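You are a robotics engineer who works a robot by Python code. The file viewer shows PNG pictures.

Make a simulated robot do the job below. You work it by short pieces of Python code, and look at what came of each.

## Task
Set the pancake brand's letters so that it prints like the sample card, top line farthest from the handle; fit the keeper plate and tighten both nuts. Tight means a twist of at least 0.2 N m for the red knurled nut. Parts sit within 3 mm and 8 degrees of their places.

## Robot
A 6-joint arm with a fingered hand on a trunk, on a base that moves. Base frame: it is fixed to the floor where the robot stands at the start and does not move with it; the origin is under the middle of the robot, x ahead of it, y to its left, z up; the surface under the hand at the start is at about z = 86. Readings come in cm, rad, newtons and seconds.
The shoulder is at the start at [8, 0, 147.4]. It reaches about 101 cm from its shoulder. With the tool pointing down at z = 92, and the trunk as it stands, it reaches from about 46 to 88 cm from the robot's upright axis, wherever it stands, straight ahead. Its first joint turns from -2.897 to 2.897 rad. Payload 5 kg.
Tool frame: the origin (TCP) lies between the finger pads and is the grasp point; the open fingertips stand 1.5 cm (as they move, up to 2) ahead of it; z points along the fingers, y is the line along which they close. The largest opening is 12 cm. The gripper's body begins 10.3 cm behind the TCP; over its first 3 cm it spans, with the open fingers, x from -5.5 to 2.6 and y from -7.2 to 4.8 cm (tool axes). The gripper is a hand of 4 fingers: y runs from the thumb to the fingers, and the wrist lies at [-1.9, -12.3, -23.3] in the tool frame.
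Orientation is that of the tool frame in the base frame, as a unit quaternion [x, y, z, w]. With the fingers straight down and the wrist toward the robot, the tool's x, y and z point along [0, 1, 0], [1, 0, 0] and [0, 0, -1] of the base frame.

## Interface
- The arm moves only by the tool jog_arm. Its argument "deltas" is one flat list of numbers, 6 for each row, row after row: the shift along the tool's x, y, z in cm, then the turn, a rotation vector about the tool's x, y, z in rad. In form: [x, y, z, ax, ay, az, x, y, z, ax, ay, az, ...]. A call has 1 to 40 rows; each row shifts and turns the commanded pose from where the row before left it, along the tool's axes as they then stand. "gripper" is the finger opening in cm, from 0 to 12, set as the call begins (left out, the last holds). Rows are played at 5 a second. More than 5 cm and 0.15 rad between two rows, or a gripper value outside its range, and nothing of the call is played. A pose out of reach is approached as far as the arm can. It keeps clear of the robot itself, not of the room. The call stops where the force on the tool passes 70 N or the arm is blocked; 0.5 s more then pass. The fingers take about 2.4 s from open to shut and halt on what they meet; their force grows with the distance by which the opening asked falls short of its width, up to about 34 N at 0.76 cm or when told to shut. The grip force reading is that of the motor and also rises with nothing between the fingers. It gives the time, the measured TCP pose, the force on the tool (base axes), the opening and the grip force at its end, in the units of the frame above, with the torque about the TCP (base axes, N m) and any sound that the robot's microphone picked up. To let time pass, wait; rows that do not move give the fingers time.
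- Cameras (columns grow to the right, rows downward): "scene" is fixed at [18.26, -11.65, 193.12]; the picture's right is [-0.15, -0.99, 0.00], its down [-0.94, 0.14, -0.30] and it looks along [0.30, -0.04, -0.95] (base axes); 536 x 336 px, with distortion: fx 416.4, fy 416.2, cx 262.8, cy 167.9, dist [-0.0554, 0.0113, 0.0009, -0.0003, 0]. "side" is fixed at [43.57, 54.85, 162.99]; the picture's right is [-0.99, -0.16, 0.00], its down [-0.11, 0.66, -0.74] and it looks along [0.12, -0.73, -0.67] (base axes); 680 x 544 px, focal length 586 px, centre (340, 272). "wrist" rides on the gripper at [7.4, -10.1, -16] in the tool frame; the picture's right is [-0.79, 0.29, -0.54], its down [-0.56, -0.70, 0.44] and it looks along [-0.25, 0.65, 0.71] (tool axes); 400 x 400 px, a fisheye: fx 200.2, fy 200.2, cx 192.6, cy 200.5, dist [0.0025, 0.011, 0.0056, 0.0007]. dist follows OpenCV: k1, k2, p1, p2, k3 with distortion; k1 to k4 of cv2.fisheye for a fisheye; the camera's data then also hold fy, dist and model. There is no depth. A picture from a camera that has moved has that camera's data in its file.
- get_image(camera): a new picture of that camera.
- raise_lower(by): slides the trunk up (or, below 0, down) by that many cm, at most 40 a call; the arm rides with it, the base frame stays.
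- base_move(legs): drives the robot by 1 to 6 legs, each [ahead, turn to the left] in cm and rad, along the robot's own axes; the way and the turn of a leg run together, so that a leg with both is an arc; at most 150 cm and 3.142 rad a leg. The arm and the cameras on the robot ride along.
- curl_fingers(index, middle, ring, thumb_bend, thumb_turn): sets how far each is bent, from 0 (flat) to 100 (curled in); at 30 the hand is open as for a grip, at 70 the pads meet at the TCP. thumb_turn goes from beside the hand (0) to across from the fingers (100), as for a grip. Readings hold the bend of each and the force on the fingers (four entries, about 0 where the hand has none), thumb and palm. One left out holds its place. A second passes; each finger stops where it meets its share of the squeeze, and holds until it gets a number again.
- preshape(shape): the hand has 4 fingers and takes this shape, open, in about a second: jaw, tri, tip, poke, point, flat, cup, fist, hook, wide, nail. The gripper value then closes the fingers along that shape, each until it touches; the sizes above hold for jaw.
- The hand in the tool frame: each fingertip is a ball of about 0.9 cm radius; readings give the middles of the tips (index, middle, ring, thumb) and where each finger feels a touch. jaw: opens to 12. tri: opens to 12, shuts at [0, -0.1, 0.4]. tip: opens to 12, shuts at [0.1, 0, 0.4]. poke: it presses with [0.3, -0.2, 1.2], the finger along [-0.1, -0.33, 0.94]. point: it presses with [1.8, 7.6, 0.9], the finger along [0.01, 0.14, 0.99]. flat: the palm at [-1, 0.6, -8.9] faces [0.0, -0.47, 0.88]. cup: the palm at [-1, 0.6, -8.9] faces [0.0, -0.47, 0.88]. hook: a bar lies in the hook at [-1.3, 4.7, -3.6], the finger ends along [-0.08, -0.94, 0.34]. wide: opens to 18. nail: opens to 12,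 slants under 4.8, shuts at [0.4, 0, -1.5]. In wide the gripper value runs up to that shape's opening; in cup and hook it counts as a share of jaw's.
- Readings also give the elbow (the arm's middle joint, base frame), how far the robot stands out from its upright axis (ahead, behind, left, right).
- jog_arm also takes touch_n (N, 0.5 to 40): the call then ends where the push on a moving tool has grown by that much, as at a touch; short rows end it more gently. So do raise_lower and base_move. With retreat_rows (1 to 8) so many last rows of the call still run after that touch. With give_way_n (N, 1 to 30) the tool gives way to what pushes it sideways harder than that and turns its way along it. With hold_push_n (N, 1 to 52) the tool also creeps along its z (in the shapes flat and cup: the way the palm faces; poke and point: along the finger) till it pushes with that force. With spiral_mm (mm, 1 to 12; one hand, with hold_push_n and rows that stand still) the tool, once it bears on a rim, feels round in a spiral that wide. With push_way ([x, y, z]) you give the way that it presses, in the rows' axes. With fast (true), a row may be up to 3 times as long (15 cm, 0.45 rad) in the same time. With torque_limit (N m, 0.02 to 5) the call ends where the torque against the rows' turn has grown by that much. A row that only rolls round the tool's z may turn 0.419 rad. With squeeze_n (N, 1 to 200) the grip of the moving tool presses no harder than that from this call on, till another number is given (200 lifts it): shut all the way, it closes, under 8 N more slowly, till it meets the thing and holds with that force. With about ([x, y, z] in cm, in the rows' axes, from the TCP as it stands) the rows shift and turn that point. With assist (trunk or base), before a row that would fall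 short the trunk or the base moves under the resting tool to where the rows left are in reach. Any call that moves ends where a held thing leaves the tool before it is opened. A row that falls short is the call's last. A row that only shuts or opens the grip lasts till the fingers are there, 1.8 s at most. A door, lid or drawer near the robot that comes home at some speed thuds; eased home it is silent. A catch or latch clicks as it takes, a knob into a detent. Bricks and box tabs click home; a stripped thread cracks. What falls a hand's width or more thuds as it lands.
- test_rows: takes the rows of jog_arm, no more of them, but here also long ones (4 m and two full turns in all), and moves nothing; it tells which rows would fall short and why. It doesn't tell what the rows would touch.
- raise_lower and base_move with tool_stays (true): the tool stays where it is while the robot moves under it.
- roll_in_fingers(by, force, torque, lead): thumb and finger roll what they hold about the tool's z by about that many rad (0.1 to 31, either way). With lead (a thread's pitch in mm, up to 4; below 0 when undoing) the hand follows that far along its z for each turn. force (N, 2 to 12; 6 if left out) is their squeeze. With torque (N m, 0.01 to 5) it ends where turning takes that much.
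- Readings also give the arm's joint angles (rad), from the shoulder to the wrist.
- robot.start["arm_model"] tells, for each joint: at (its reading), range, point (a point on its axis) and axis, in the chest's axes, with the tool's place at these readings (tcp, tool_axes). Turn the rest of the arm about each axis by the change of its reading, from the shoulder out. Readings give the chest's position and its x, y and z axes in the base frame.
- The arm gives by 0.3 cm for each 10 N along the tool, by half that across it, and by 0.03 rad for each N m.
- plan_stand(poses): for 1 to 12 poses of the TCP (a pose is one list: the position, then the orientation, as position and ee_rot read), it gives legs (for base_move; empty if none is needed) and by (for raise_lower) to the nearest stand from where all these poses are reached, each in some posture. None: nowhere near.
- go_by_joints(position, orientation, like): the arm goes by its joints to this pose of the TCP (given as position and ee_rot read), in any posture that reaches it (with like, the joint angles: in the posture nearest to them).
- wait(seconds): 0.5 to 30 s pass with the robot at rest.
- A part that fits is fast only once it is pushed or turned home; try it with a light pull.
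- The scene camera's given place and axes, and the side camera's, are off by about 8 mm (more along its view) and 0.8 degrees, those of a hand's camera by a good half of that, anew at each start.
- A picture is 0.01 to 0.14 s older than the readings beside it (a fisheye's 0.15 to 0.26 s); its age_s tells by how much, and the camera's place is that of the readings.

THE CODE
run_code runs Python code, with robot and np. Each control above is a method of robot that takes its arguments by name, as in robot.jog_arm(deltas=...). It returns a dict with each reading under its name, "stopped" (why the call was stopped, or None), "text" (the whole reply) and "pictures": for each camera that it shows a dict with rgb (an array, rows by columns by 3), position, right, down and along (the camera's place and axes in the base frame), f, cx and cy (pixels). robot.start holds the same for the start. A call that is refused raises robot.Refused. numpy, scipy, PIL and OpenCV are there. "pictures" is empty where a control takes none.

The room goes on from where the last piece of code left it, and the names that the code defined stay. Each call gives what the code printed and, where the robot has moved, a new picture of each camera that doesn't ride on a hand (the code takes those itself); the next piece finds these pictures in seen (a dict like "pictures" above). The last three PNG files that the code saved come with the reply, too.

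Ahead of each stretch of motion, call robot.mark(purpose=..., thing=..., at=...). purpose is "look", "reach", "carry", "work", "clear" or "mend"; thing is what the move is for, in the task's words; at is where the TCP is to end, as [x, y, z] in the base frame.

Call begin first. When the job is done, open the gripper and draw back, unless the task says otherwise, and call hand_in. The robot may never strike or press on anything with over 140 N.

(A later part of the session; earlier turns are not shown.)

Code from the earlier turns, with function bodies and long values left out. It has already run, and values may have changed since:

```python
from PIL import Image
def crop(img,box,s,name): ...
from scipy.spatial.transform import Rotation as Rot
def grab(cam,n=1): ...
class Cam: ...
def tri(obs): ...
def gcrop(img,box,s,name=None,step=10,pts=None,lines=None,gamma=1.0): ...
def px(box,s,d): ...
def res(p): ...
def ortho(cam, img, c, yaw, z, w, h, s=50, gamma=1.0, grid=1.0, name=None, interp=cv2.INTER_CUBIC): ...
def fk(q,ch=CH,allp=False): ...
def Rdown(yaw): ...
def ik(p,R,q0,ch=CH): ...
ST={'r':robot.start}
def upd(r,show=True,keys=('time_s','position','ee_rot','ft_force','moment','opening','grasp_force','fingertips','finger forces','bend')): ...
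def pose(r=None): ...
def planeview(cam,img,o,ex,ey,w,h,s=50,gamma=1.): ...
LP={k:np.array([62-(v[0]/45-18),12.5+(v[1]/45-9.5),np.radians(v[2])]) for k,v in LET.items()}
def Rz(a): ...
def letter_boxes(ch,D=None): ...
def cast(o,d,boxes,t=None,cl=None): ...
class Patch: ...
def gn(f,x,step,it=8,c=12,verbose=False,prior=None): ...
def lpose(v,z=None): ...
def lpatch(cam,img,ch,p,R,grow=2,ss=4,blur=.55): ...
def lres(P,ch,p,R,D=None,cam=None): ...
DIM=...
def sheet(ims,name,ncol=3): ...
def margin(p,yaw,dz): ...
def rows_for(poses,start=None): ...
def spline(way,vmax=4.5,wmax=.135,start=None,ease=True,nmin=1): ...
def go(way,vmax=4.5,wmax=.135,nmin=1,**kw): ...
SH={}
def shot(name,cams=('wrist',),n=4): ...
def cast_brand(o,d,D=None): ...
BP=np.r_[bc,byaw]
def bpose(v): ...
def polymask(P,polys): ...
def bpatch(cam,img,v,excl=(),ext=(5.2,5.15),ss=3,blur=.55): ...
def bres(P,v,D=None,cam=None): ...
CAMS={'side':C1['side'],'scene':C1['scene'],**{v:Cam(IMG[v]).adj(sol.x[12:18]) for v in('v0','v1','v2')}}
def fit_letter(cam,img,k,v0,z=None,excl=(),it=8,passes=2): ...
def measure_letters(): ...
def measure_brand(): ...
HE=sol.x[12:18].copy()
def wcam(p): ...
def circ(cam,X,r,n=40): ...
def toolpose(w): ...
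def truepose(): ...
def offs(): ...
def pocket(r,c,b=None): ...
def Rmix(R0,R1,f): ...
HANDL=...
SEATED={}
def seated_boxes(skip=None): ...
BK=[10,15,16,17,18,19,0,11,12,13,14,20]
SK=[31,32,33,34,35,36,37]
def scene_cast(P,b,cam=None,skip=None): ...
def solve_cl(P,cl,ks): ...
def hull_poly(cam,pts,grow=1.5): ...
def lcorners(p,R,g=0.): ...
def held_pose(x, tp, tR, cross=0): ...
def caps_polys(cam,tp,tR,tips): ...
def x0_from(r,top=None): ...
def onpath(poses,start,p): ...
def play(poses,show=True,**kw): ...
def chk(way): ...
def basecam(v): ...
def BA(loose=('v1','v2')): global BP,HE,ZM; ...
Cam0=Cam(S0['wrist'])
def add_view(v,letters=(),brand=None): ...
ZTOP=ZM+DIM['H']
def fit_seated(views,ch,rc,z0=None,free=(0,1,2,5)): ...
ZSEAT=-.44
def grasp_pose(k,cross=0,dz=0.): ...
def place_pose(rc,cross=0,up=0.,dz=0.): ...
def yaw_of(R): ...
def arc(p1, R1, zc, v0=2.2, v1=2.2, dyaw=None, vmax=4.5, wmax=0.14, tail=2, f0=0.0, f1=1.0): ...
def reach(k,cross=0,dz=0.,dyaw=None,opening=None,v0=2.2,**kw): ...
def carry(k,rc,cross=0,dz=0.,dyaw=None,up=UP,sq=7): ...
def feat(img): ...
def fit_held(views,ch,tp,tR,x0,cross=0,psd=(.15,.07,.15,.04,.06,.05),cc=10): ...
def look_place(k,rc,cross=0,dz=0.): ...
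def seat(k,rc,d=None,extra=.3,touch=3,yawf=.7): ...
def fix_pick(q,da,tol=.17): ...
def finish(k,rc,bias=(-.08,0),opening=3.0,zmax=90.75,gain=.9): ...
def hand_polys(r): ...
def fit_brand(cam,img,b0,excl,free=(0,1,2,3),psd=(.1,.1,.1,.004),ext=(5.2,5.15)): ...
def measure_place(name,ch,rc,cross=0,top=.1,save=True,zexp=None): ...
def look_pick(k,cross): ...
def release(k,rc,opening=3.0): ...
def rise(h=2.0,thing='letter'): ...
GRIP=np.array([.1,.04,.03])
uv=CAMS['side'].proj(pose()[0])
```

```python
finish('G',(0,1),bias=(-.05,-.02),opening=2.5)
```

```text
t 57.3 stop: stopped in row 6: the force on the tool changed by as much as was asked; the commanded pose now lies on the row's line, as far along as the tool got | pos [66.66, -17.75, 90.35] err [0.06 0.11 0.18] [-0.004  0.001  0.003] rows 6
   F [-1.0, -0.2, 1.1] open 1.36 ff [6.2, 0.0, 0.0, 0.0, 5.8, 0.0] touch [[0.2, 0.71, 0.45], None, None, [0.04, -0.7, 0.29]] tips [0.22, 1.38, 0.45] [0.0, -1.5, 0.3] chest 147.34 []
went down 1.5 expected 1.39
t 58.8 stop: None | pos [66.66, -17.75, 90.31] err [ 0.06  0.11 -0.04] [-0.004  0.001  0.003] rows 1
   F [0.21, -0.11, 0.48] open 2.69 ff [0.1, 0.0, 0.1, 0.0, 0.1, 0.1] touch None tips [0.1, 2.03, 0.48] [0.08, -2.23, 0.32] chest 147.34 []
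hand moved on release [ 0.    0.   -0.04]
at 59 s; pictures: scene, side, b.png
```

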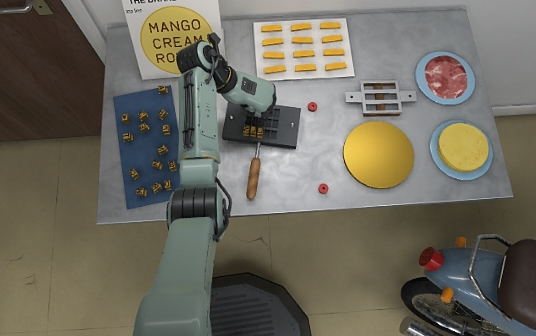

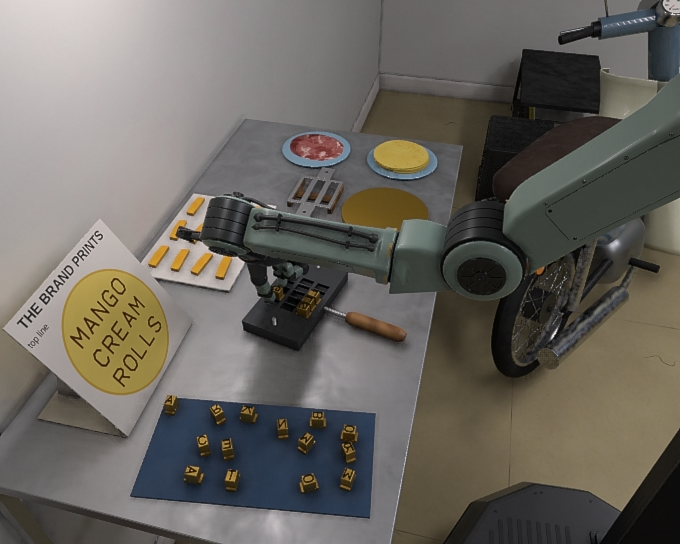

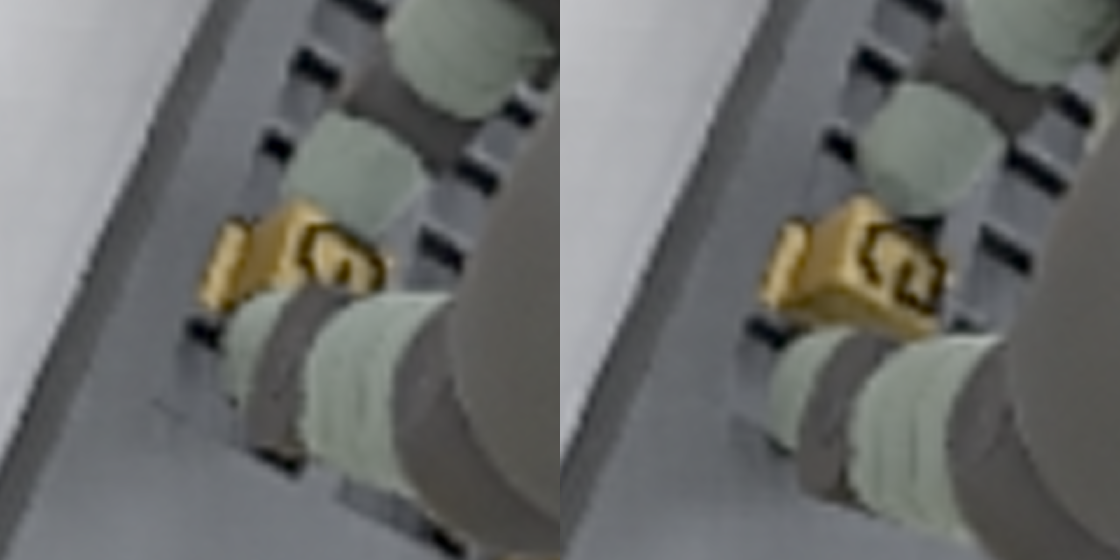

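```python
def pick_and_hover(k,rc,cross=0,dz=0.,dy1=None,dy2=None,**kw):
    o=reach(k,cross,dz=dz,dyaw=dy1,**kw)
    if o is None or np.abs(o[0][:2]-GRIP[:2]).max()>.45: print('CHECK'); return
    fix_pick(*o); carry(k,rc,cross,dz=dz,dyaw=dy2)
pick_and_hover('R1',(2,4),-1)
```

```text
t 64.3 stop: None | pos [69.76, 7.72, 89.24] err [-0.05  0.05  0.09] [-0.001  0.003 -0.001] rows 27
   F [-0.27, -0.17, -0.08] open 2.72 ff [0.0, 0.0, 0.0, 0.1, 0.1, 0.1] touch None tips [0.1, 2.17, 0.58] [0.08, -2.23, 0.32] chest 147.34 []
letter in tool [ 0.2  -0.06  0.03] yaw 1.8 rms 6.7 cam-cmd [-0.08  0.12  0.  ]
t 65.6 stop: None | pos [69.76, 7.72, 89.22] err [-0.05  0.05  0.07] [-0.001  0.003 -0.001] rows 1
   F [-0.03, -0.03, 0.17] open 1.36 ff [4.2, 0.0, 0.0, 0.0, 4.5, 0.1] touch [[0.24, 0.75, 0.34], None, None, [0.07, -0.83, 0.3]] tips [0.27, 1.29, 0.56] [-0.02, -1.57, 0.31] chest 147.34 []
t 71.2 stop: None | pos [58.75, -21.1, 91.92] err [-0.11 -0.07  0.07] [ 0.002 -0.     0.   ] rows 27
   F [-0.15, -0.36, -0.49] open 1.36 ff [5.6, 0.1, 0.0, 0.1, 5.6, 0.0] touch [[0.22, 0.73, 0.48], None, None, [0.09, -0.68, 0.26]] tips [0.24, 1.35, 0.52] [0.08, -1.49, 0.3] chest 147.34 []
brand d [-0.051 -0.066  0.162  0.002] 9.8 expected [-0.04  0.01  0.07]
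in hand [ 0.218  0.033  0.132  0.019  0.01  -0.03 ] 6.1 foot-pocket [-0.101  0.096  0.785] deg [0.6 1.1 1.7] by kinematics [-0.015  0.11   0.881]
at 71 s; pictures: scene, side, c.png, a.png
```

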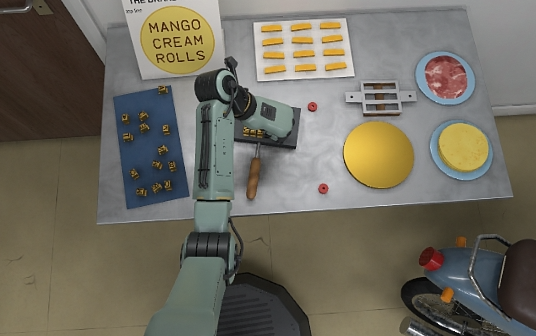

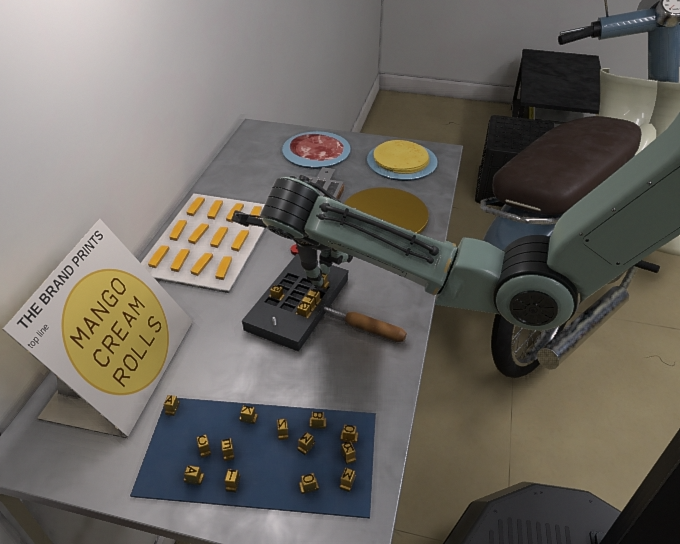

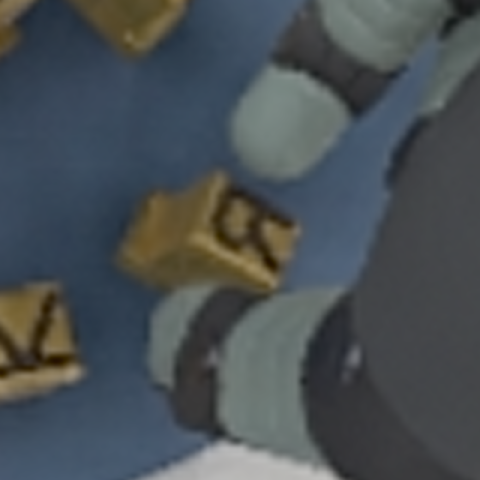

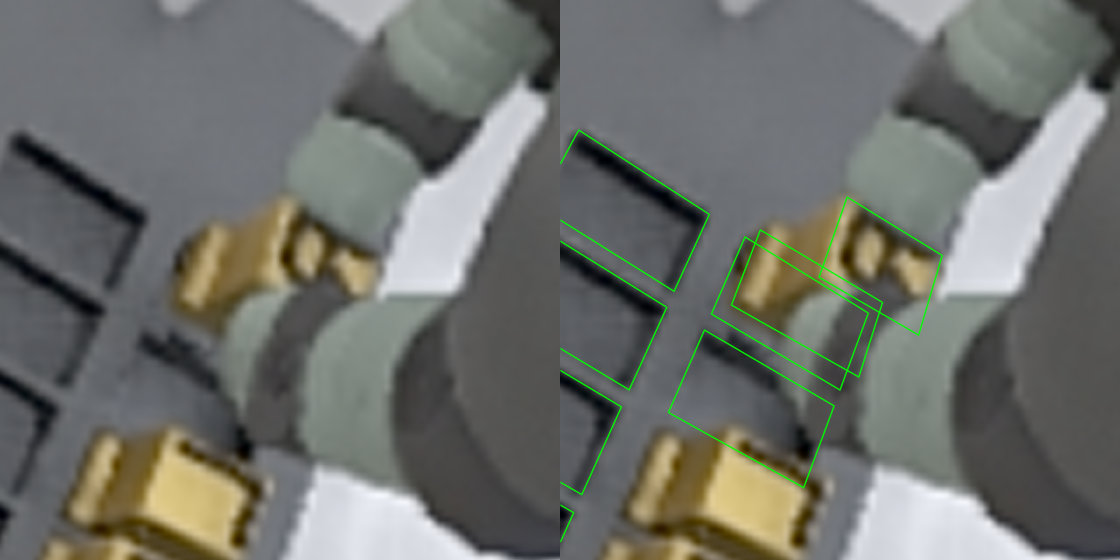

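```python
finish('R1',(2,4),bias=(-.05,-.0),opening=1.85)
```

```text
t 73.2 stop: stopped in row 6: the force on the tool changed by as much as was asked; the commanded pose now lies on the row's line, as far along as the tool got | pos [58.73, -20.98, 90.66] err [-0.04  0.07  0.33] [ 0.002 -0.    -0.003] rows 6
   F [0.6, -0.9, 1.1] open 1.3 ff [6.5, 0.0, 0.1, 0.0, 5.8, 0.0] touch [[0.17, 0.71, 0.52], None, None, [0.2, -0.64, 0.3]] tips [0.24, 1.35, 0.52] [0.08, -1.49, 0.3] chest 147.34 []
went down 1.19 expected 1.22
t 74.3 stop: None | pos [58.77, -20.91, 90.45] err [-0.    0.14 -0.21] [ 0.002 -0.    -0.003] rows 1
   F [-0.34, -1.28, 0.82] open 1.98 ff [0.3, 0.0, 0.1, 0.0, 0.4, 0.1] touch [None, None, None, [-0.03, -2.83, 0.21]] tips [0.2, 1.53, 0.38] [-0.02, -1.75, 0.35] chest 147.34 []
hand moved on release [-0.08  0.02 -0.21]
at 74 s; pictures: scene, side, b.png
```

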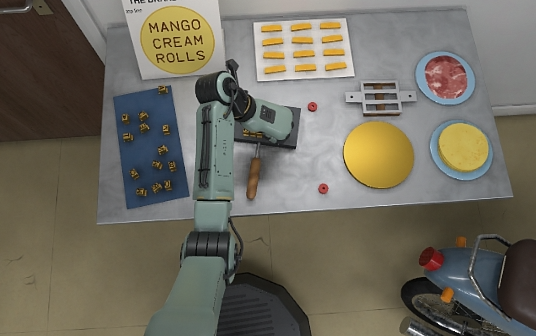

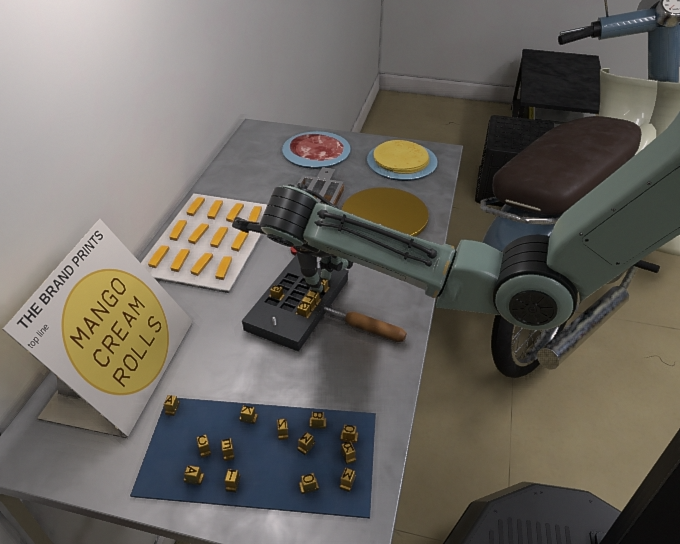

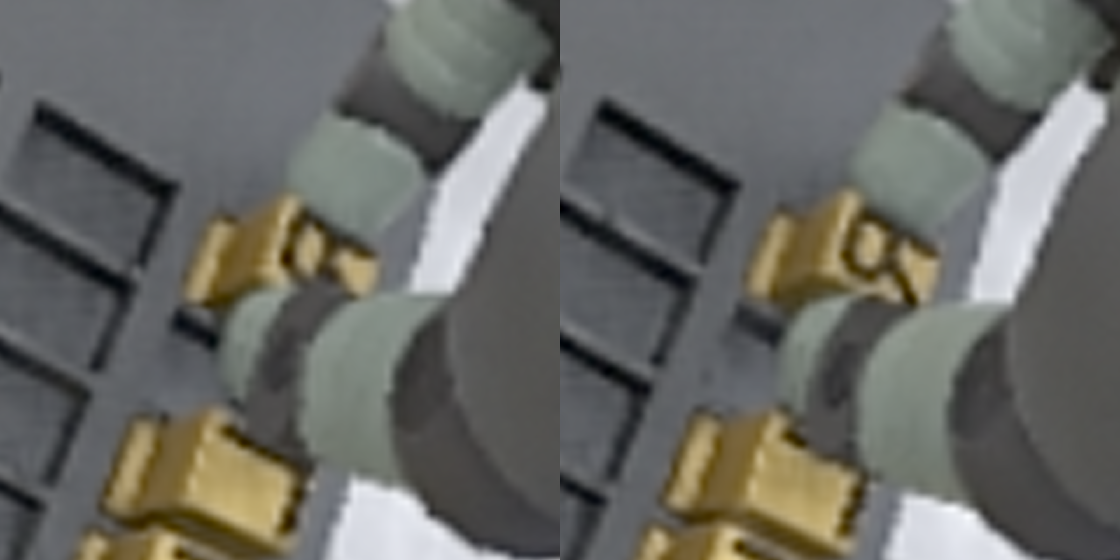

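```python
def rise(h=2.0,thing='letter',dy=0.):
    p,R=ST['cmd']; p=p+R[:,1]*dy; robot.mark(purpose='clear',thing=thing,at=[float(v) for v in p+[0,0,h]]); play([(p+[0,0,h*.1],R),(p+[0,0,h*.45],R),(p+[0,0,h],R)],show=False)
ST['cmd']=(ST['cmd'][0]-[0,0,.15],ST['cmd'][1])
rise(dy=.08)
def trunk(by,**kw):
    z0=ST['r']['chest position'][2]; r=upd(robot.raise_lower(by=by,**kw),False); dz=r['chest position'][2]-z0
    if not kw.get('tool_stays'): ST['cmd']=(ST['cmd'][0]+[0,0,dz],ST['cmd'][1])
    print('trunk',round(dz,2),r['stopped'],r['position'],np.round(ST['cmd'][0],2)); return r
p,R=grasp_pose('A2',1); ps=arc(p+[0,0,6],R,95.5,v0=0,v1=0,tail=0); print(robot.test_rows(deltas=rows_for(ps))['text'][:200])
robot.mark(purpose='reach',thing='letter A',at=[float(v) for v in p])
r=play(ps,gripper=2.5)
s=shot('t1',('side','scene'),3)
uv=CAMS['scene'].proj(pocket(1,2)[0]);gcrop(s['scene']['f32'],(int(uv[0])-30,int(uv[1])-25,int(uv[0])+30,int(uv[1])+25),12,'a.png',gamma=.7,step=0)
```

```text
every row is in reach
fingertips at the last pose, as now bent (base frame): [[70.0, 16.0, 94.7], [68.8, 18.3, 101.4], [66.6, 18.7, 102.1], [69.9, 19.8, 94.8]]
t 78.3 stop: None | pos [69.83, 18.1, 95.31] err [-0.06  0.25  0.16] [-0.004 -0.002  0.001] rows 12
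   F [-0.7, 0.2, 0.5] open 2.25 ff [0.0, 0.0, 0.0, 0.1, 0.1, 0.0] touch None tips [0.09, 2.07, 0.52] [-0.07, -2.2, 0.34] chest 147.42 []
at 78 s; pictures: scene, side, a.png
```

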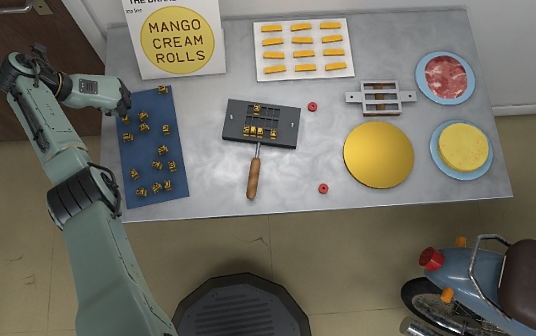

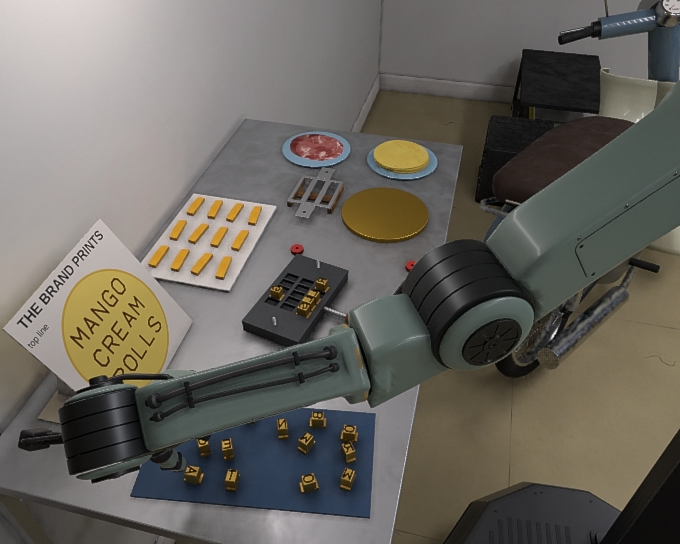

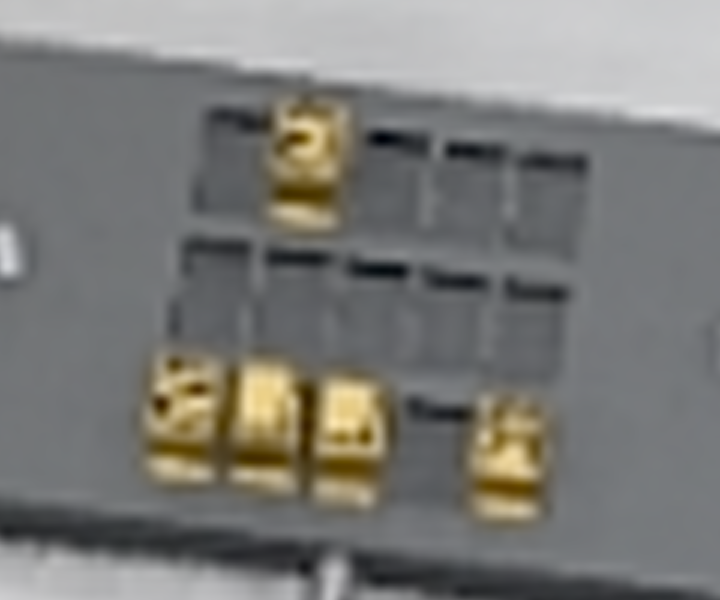

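```python
r=trunk(-6.05)
r=upd(robot.wait(seconds=.5),False); print(r['position'],r['chest position'])
o=look_pick('A2',1)
```

```text
trunk -6.08 None [69.88, 17.93, 89.23] [69.89 17.85 89.07]
[69.87, 17.94, 89.2] [0.06, 0.16, 141.35]
letter in tool [ 0.15  0.06 -0.05] yaw -1.4 rms 8.5 cam-cmd [0.11 0.03 0.  ]
at 80 s; pictures: scene, side, c.png
```

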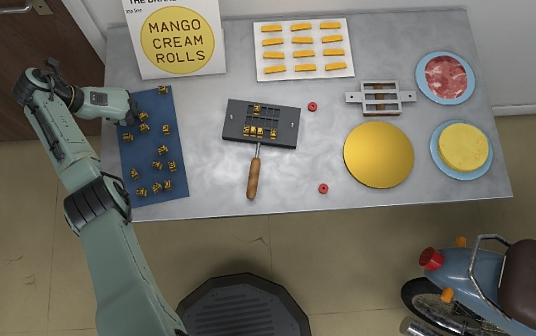

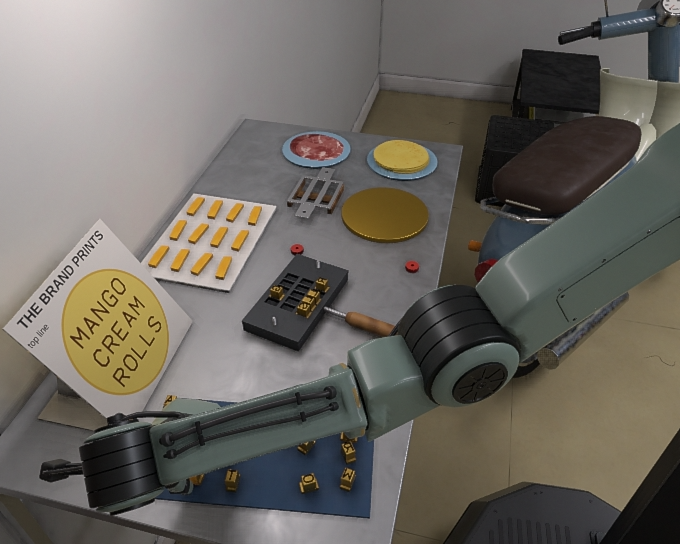

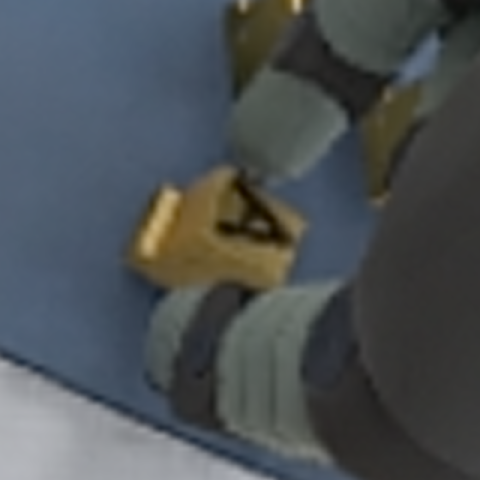

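```python
ST['cmd']=(ST['cmd'][0]+[0,0,.05],ST['cmd'][1])
carry('A2',(0,3),1,dyaw=(BP[3]+np.pi/2)-yaw_of(ST['cmd'][1]))
```

```text
t 81.4 stop: None | pos [69.87, 17.94, 89.19] err [-0.02  0.09  0.07] [-0.002 -0.002  0.001] rows 1
   F [0.19, 0.19, 0.4] open 0.71 ff [6.8, 0.1, 0.0, 0.0, 6.7, 0.1] touch [[0.16, 0.64, 0.52], None, None, [-0.04, -0.72, 0.39]] tips [0.21, 1.43, 0.51] [-0.01, -1.47, 0.53] chest 141.35 []
t 87.3 stop: None | pos [65.73, -21.1, 91.87] err [0.05 0.17 0.02] [0.002 0.002 0.   ] rows 29
   F [-0.04, 0.41, -0.88] open 0.69 ff [6.7, 0.0, 0.0, 0.0, 6.7, 0.0] touch [[0.18, 0.77, 0.48], None, None, [0.05, -0.71, 0.42]] tips [0.14, 1.36, 0.6] [0.17, -1.48, 0.43] chest 141.35 []
brand d [-0.204 -0.057  0.069  0.001] 8.5 expected [ 0.03 -0.03  0.12]
in hand [ 0.227  0.002  0.149  0.046 -0.01  -0.023] 6.3 foot-pocket [-0.02   0.109  0.897] deg [ 0.5 -2.4  1.3] by kinematics [ 0.067 -0.107  0.848]
at 87 s; pictures: scene, side, a.png
```

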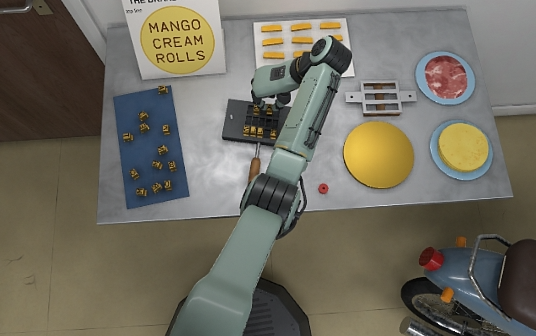

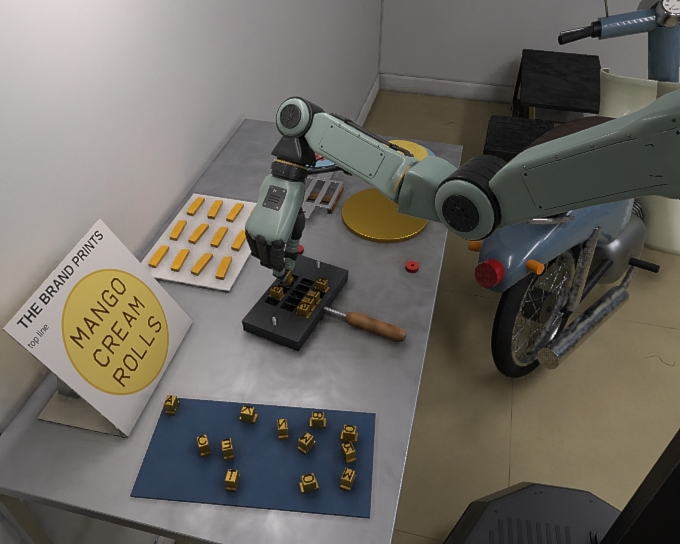

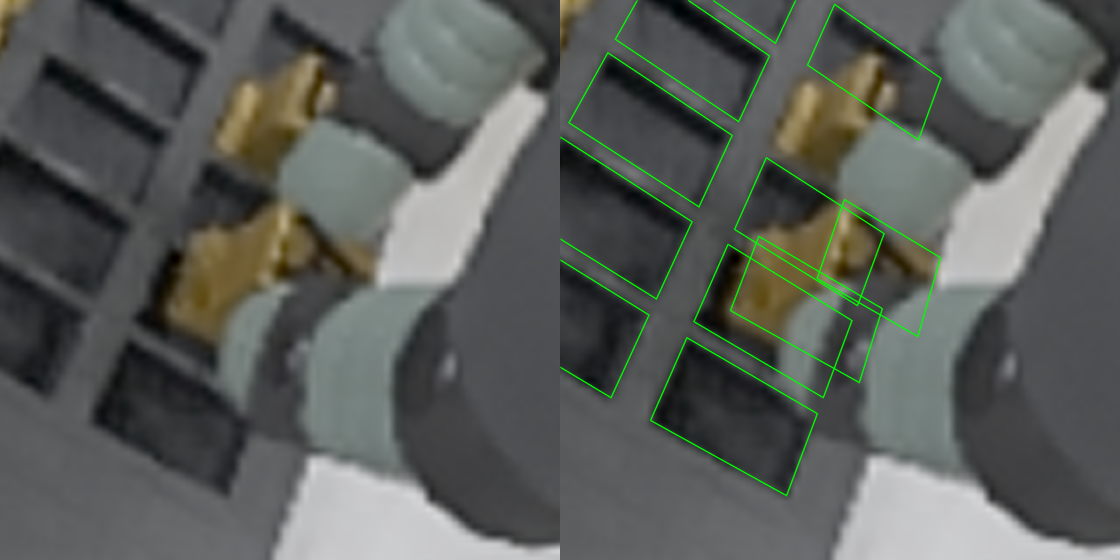

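```python
finish('A2',(0,3),bias=(-.03,.02),opening=1.6)
```

```text
t 88.8 stop: stopped in row 5: the force on the tool changed by as much as was asked; the commanded pose now lies on the row's line, as far along as the tool got | pos [65.62, -21.04, 91.29] err [0.01 0.2  1.07] [ 0.002 -0.    -0.   ] rows 6
   F [0.2, -0.3, -0.8] open 0.72 ff [6.9, 0.0, 0.0, 0.1, 7.1, 0.0] touch [[0.26, 0.67, 0.54], None, None, [0.11, -0.67, 0.4]] tips [0.16, 1.3, 0.6] [-0.04, -1.53, 0.4] chest 141.35 []
went down 0.56 expected 1.34
NOT DOWN
at 89 s; pictures: scene, side
```

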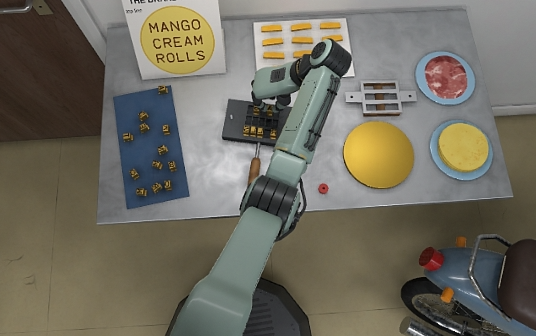

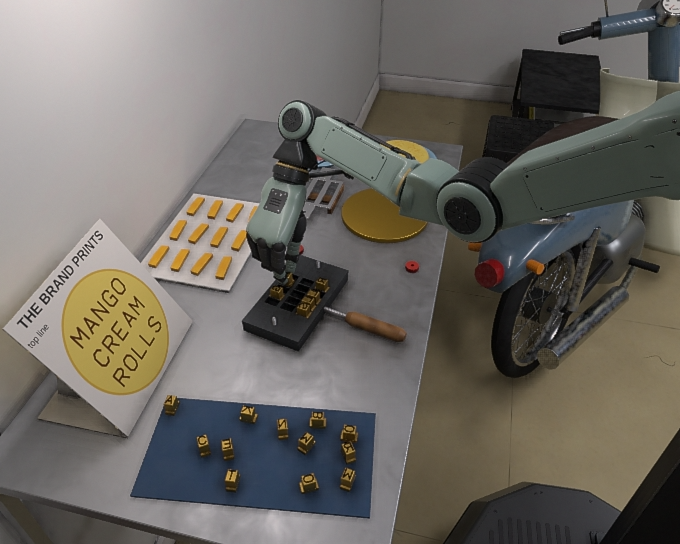

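```python
shot('hovA2',('wrist','side','scene'),6); look_place('A2',(0,3),1)
s=SH['hovA2']; gcrop(s['wrist']['f32'],(150,215,215,275),16,'b.png',gamma=.55,step=0)
uv=CAMS['scene'].proj(pocket(0,3)[0]);gcrop(s['scene']['f32'],(int(uv[0])-25,int(uv[1])-20,int(uv[0])+20,int(uv[1])+25),16,'c.png',gamma=.7,step=0)
```

```text
brand d [-0.368 -0.043  0.086 -0.002] 8.8 expected [-0.13 -0.09  0.07]
in hand [ 0.24  -0.046  0.112  0.047  0.005 -0.024] 6.2 foot-pocket [ 0.079 -0.009  0.304] deg [-0.5 -2.6  0.6] by kinematics [ 0.105 -0.252  0.316]
at 89 s; pictures: a.png, b.png, c.png
```

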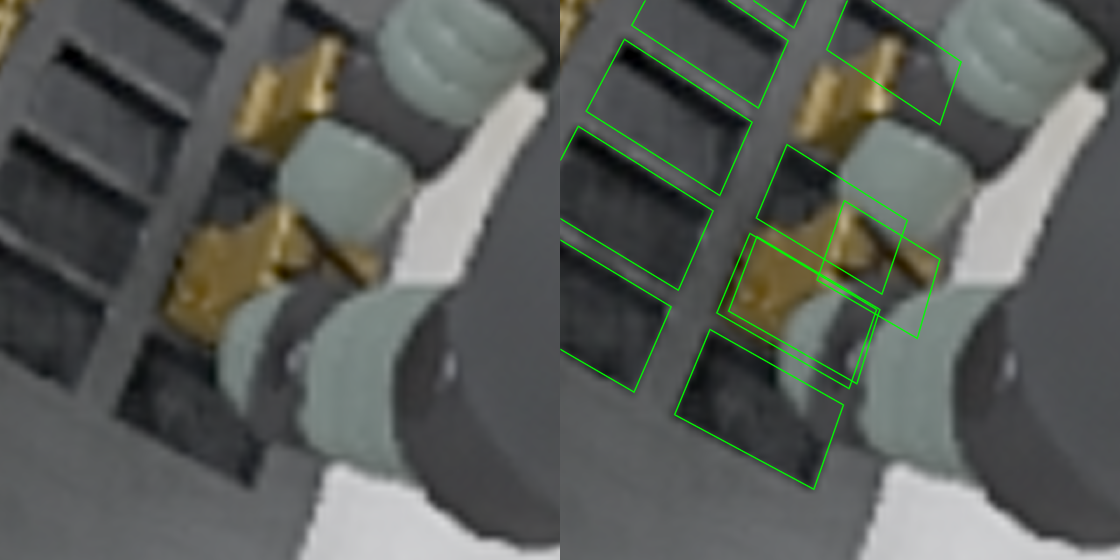

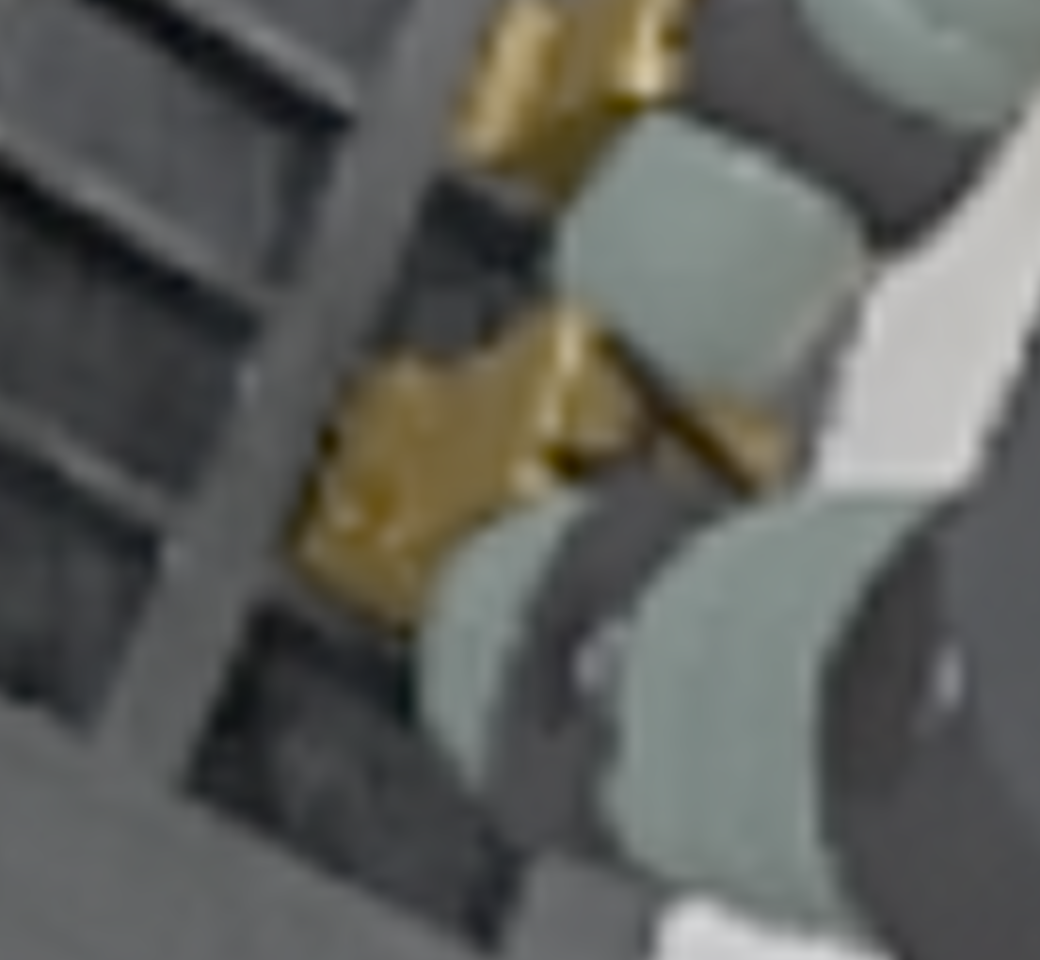

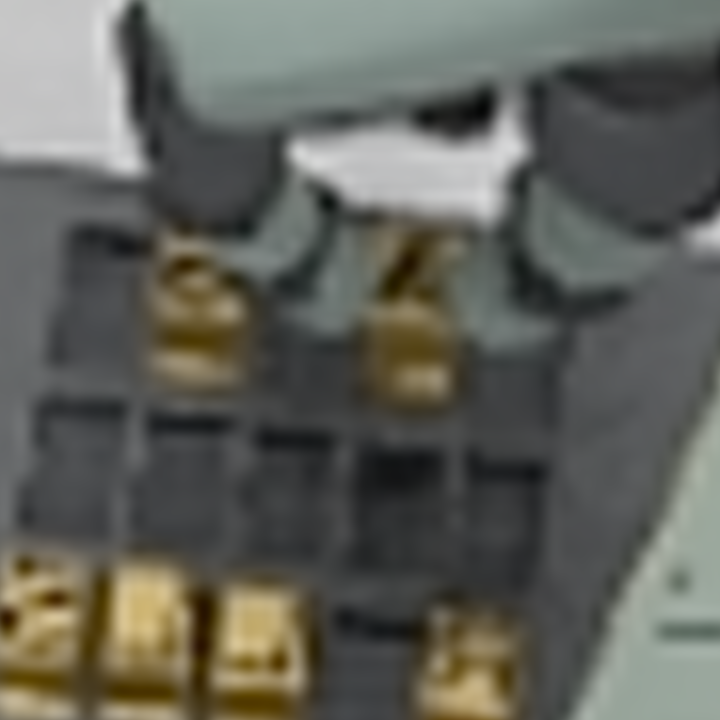

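```python
p0,R0=ST['cmd']; Rk=pocket(0,3)[1]; p=p0+Rk@np.array([-.14,.05,0])
robot.mark(purpose='carry',thing='letter A',at=[float(v) for v in p-[0,0,.8]])
r=play([(p+[0,0,.08],R0)]+[(p-[0,0,z],R0) for z in(.1,.35,.6,.8,.95,1.1)],touch_n=3)
```

```text
t 90.5 stop: stopped in row 6: the force on the tool changed by as much as was asked; the commanded pose now lies on the row's line, as far along as the tool got | pos [65.84, -21.07, 90.7] err [0.15 0.05 0.51] [ 0.002 -0.    -0.   ] rows 7
   F [-0.6, -2.4, 0.9] open 0.67 ff [6.1, 0.0, 0.0, 0.0, 7.7, 0.1] touch [[0.22, 0.64, 0.51], None, None, [0.07, -0.79, 0.41]] tips [0.26, 1.28, 0.52] [0.11, -1.63, 0.33] chest 141.35 []
at 90 s; pictures: scene, side
```

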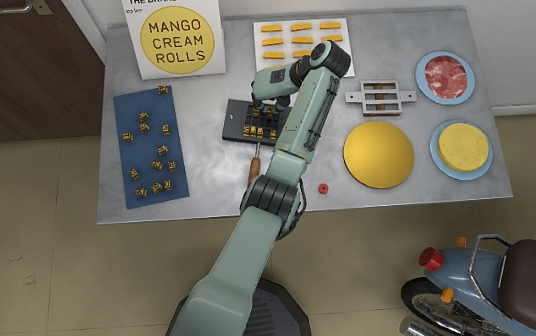

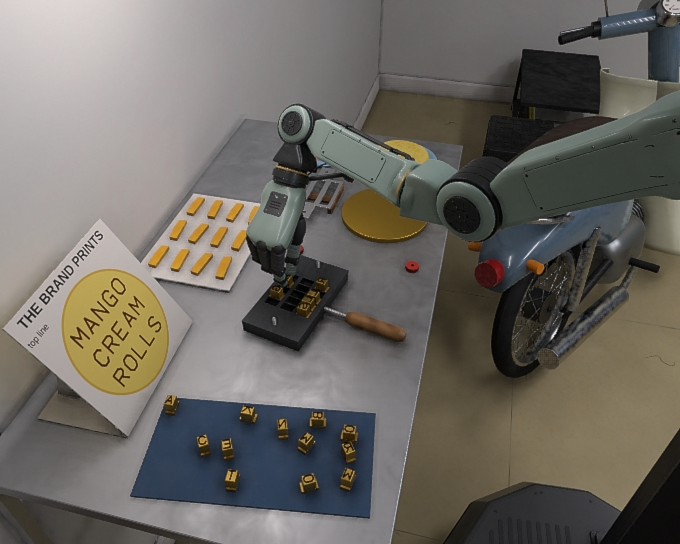

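```python
p0,R0=ST['cmd']; p=p0+Rk@np.array([.14,0,0])
r=play([(p-[0,0,z],R0) for z in(.08,.2,.3)],touch_n=3)
release('A2',(0,3),1.6)
s=SH['relA2']; cw=wcam(s['wrist']); hp=hand_polys(s['r']); del SEATED[(0,3)]
b,e,Pb=fit_brand(cw,s['wrist']['f32'],BP+[-.2,0,0.1,0],hp+[hull_poly(cw,lcorners(pocket(0,3)[0]+[-.2,0,ZSEAT],Rk,.3))]); print(np.round(b-BP,2))
x,e,Ps=fit_seated([(cw,s['wrist']['f32'],b,hp)],'A',(0,3),free=(0,1,5)); print(np.round(x,2),e); SEATED[(0,3)]='A'
```

```text
t 91.7 stop: stopped in row 3: the force on the tool changed by as much as was asked; the commanded pose now lies on the row's line, as far along as the tool got | pos [65.69, -21.2, 90.74] err [0.04 0.05 0.34] [ 0.002 -0.    -0.   ] rows 3
   F [1.0, -0.1, 1.8] open 0.67 ff [7.0, 0.0, 0.0, 0.1, 7.2, 0.0] touch [[0.16, 0.74, 0.5], None, None, [0.0, -0.83, 0.34]] tips [0.26, 1.28, 0.52] [0.11, -1.63, 0.33] chest 141.35 []
t 93.2 stop: None | pos [65.7, -21.23, 90.69] err [ 0.02 -0.07  0.02] [ 0.002 -0.    -0.   ] rows 1
   F [-0.32, -0.17, 0.68] open 1.33 ff [0.2, 0.0, 0.1, 0.0, 0.0, 0.1] touch None tips [0.2, 1.71, 0.47] [0.03, -1.96, 0.42] chest 141.35 []
[-0.28 -0.07  0.04  0.  ]
[-0.01  0.06 -0.44  0.    0.   -0.01] 8.505067495145232
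at 93 s; pictures: scene, side, b.png
```

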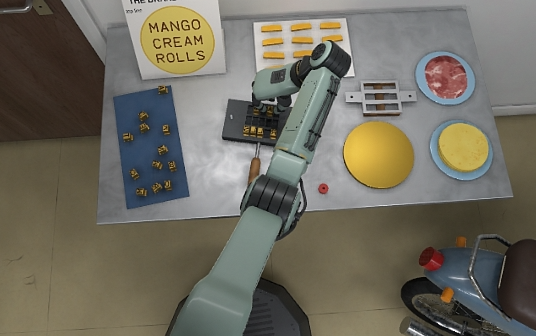

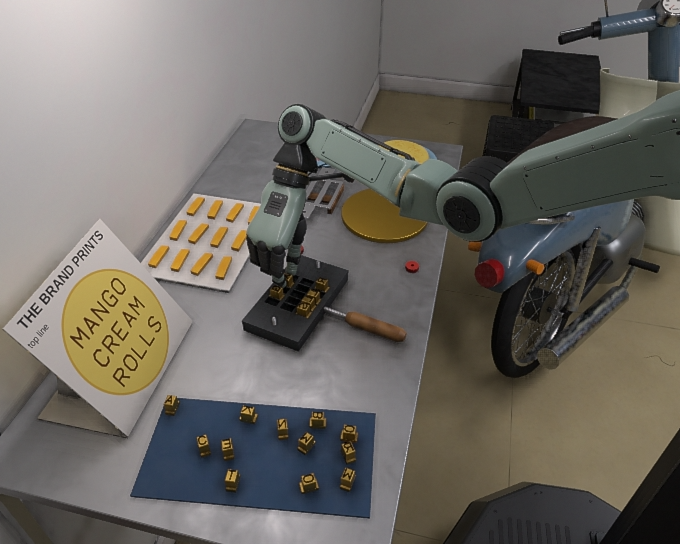

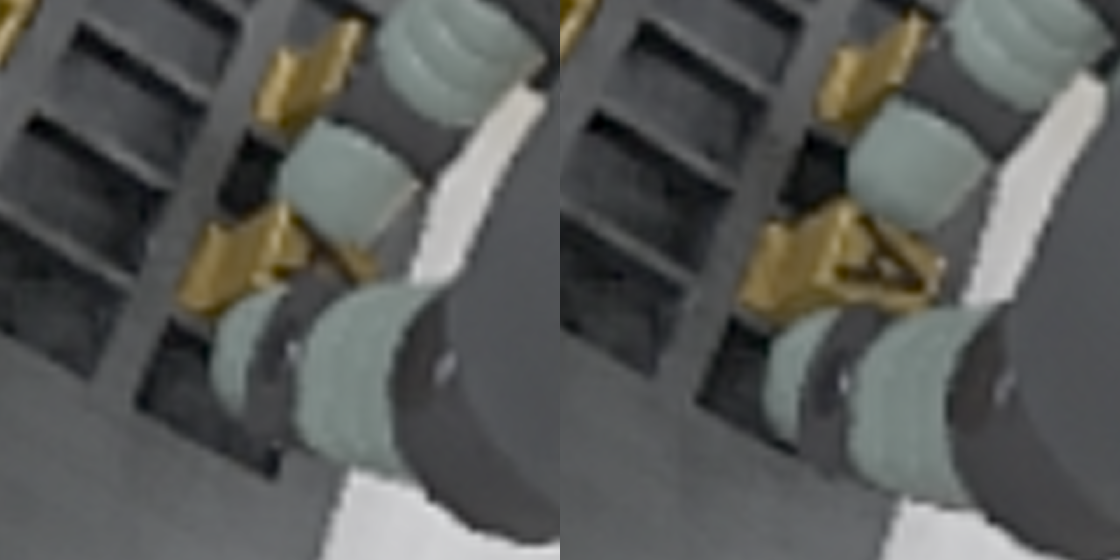

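```python
ONMAT={'A1','K','N','B','O1','R2','M1','M2','O2','T','C','E'}
def sd_rect(q,k,hl=.9):
    d=(q-LP[k][:2])@Rz(LP[k][2])[:2,:2]; e=np.abs(d)-[hl,.7]; return np.linalg.norm(np.maximum(e,0),axis=-1)+np.minimum(e.max(-1),0)
def clearance(k,cross,op,gone=()):
    a=LP[k][2]+cross*np.pi/2; y=np.array([np.cos(a),np.sin(a)]); x=np.array([-y[1],y[0]]); t=np.linspace(0,2*np.pi,24); C=np.c_[np.cos(t),np.sin(t)]
    ct=-(op/2+1.03); ci=op/2+.9
    th=np.r_[C*.95+[0,ct-.04],[[u,ct-1.16] for u in np.linspace(-.55,.55,5)]]; ix=np.r_[C*.75+[0,ci],C*[.9,1.1]+[0,ci+.4]]
    out=[]
    for nm,pts in(('thumb',th),('index',ix)):
        q=LP[k][:2]+pts[:,:1]*x+pts[:,1:]*y; v=[(round(float(sd_rect(q,j).min()),2),j) for j in ONMAT if j!=k and j not in gone]; out.append((nm,min(v)))
    return out
for k,cr,op,g in[('M1',0,2.4,()),('M1',0,2.1,()),('M2',0,2.4,()),('M2',0,2.1,()),('M1',-1,2.3,('N',)),('M2',-1,2.3,()),('N',0,2.8,()),('O1',0,2.8,()),('O2',0,2.8,()),('E',1,2.0,()),('E',1,2.3,('C',)),('C',-1,2.0,()),('C',-1,1.7,()),('E',1,1.7,()),('R2',0,2.6,('O1','M2')),('A1',0,2.8,())]:
    print(k,cr,op,clearance(k,cr,op,g))
```

```text
M1 0 2.4 [('thumb', (0.04, 'B')), ('index', (2.83, 'N'))]
M1 0 2.1 [('thumb', (0.16, 'B')), ('index', (2.76, 'N'))]
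M2 0 2.4 [('thumb', (-0.01, 'R2')), ('index', (2.77, 'O2'))]
M2 0 2.1 [('thumb', (0.1, 'R2')), ('index', (2.76, 'O2'))]
M1 -1 2.3 [('thumb', (2.15, 'R2')), ('index', (2.18, 'B'))]
M2 -1 2.3 [('thumb', (3.41, 'R2')), ('index', (1.41, 'O2'))]
N 0 2.8 [('thumb', (1.29, 'M1')), ('index', (3.18, 'K'))]
O1 0 2.8 [('thumb', (1.85, 'R2')), ('index', (0.62, 'B'))]
O2 0 2.8 [('thumb', (0.87, 'M2')), ('index', (5.24, 'M1'))]
E 1 2.0 [('thumb', (3.44, 'T')), ('index', (-0.19, 'C'))]
E 1 2.3 [('thumb', (3.47, 'K')), ('index', (3.54, 'T'))]
C -1 2.0 [('thumb', (-0.0, 'E')), ('index', (3.78, 'E'))]
C -1 1.7 [('thumb', (0.14, 'E')), ('index', (3.63, 'E'))]
E 1 1.7 [('thumb', (3.39, 'T')), ('index', (-0.17, 'C'))]
R2 0 2.6 [('thumb', (4.96, 'O2')), ('index', (2.37, 'B'))]
A1 0 2.8 [('thumb', (5.78, 'C')), ('index', (9.01, 'C'))]
at 93 s; pictures: none, as the robot has not moved
```

```python
def look_pick(k,cross,zb=0.):
    s=shot('pick'+k); tp,tR=toolpose(s['wrist']); pc,Rc=ST['cmd']; cw=wcam(s['wrist']); zt=(2*pc[2]+s['r']['position'][2])/3
    cw.pos=cw.pos+[0,0,zt-tp[2]]; tp[2]=zt
    x,e,P=fit_letter(cw,s['wrist']['f32'],k,LP[k],excl=hand_polys(s['r']))
    q=tR.T@(np.array([x[0],x[1],ZTOP])-tp); da=(x[2]+cross*np.pi/2-yaw_of(tR)+np.pi)%(2*np.pi)-np.pi
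    print('letter in tool',np.round(q,2),'yaw',round(np.degrees(da),1),'rms',round(e,1),'cam-cmd',np.round(tp-pc,2),'by reading',np.round(tR.T@(np.r_[LP[k][:2],ZTOP]-s['r']['position']),2))
    gcrop(s['wrist']['f32'],(150,205,230,295),6,'c.png',gamma=.7,step=0); return q,da
rise(dy=-.05)
o=reach('M1',0,dz=1.7,opening=2.1,v0=0)
```

```text
t 96.9 stop: None | pos [55.61, 10.18, 90.76] err [-0.03 -0.13 -0.09] [ 0.001 -0.006  0.003] rows 13
   F [0.27, 0.18, -0.29] open 2.28 ff [0.1, 0.1, 0.0, 0.0, 0.0, 0.0] touch None tips [0.21, 1.91, 0.48] [0.0, -2.1, 0.32] chest 141.35 []
letter in tool [0.43 0.11 1.7 ] yaw -0.0 rms 7.4 cam-cmd [-0.08 -0.17 -0.03] by reading [0.14 0.16 1.64]
at 97 s; pictures: scene, side, c.png
```

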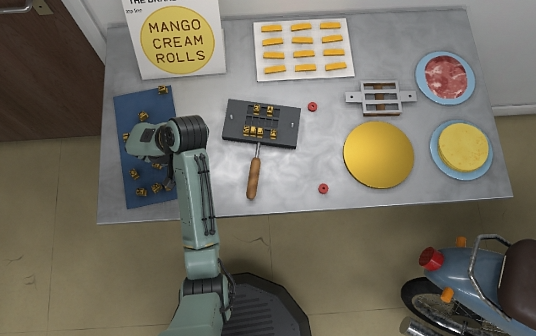

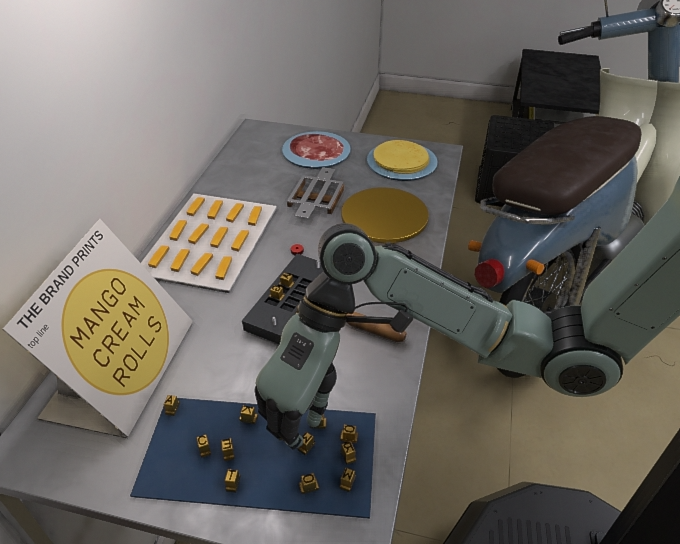

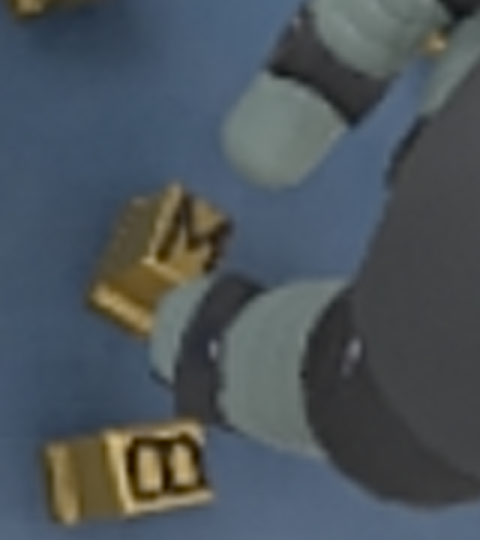

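```python
def descend_pick(k,cross,o,ty=-.02,dz=0.):
    q,da=o; p,R=ST['cmd']; p=p+R@np.r_[q[0]-GRIP[0],q[1]-ty,0]; R2=Rz(da*.7)@R; zt=ZTOP+GRIP[2]+dz; D=p[2]-zt
    r=play([(p-[0,0,D*f],R2) for f in(.08,.35,.65,.9,1,1,1)],touch_n=2.5)
    return r,look_pick(k,cross)
r,o=descend_pick('M1',0,o)
if r['stopped'] is None and max(r['finger forces'])<.6 and np.abs(o[0][:2]-GRIP[:2]).max()<.22: carry('M1',(0,4)); ONMAT.discard('M1')
```

```text
t 98.5 stop: None | pos [55.34, 10.54, 89.09] err [-0.07 -0.04 -0.06] [ 0.001 -0.006  0.003] rows 7
   F [0.21, 0.17, -0.15] open 2.28 ff [0.0, 0.0, 0.1, 0.0, 0.0, 0.2] touch None tips [0.21, 1.91, 0.48] [0.0, -2.1, 0.32] chest 141.35 []
letter in tool [-0.03 -0.04  0.01] yaw 1.5 rms 6.8 cam-cmd [-0.1  -0.09 -0.02] by reading [-0.27 -0.03 -0.03]
t 99.8 stop: None | pos [55.34, 10.53, 89.11] err [-0.07 -0.05 -0.04] [ 0.001 -0.006  0.003] rows 1
   F [-0.08, -0.11, 0.24] open 1.34 ff [5.8, 0.0, 0.0, 0.1, 6.1, 0.0] touch [[0.14, 0.89, 0.49], None, None, [0.07, -0.84, 0.42]] tips [0.21, 1.57, 0.5] [0.02, -1.67, 0.43] chest 141.35 []
t 103.8 stop: None | pos [65.0, -22.89, 91.82] err [-0.02  0.12 -0.03] [ 0.001 -0.002  0.001] rows 19
   F [0.59, 0.03, -0.38] open 1.32 ff [5.9, 0.1, 0.1, 0.0, 5.7, 0.0] touch [[0.22, 0.91, 0.49], None, None, [0.02, -0.88, 0.44]] tips [0.21, 1.57, 0.5] [0.02, -1.67, 0.43] chest 141.35 []
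brand d [-0.03   0.015  0.091  0.003] 11.8 expected [ 0.13 -0.05  0.01]
in hand [ 0.025  0.062  0.071  0.023  0.058 -0.019] 6.0 foot-pocket [-0.063  0.122  0.83 ] deg [-1.2  3.5  1.2] by kinematics [-0.087 -0.041  0.912]
at 104 s; pictures: scene, side, c.png, a.png
```

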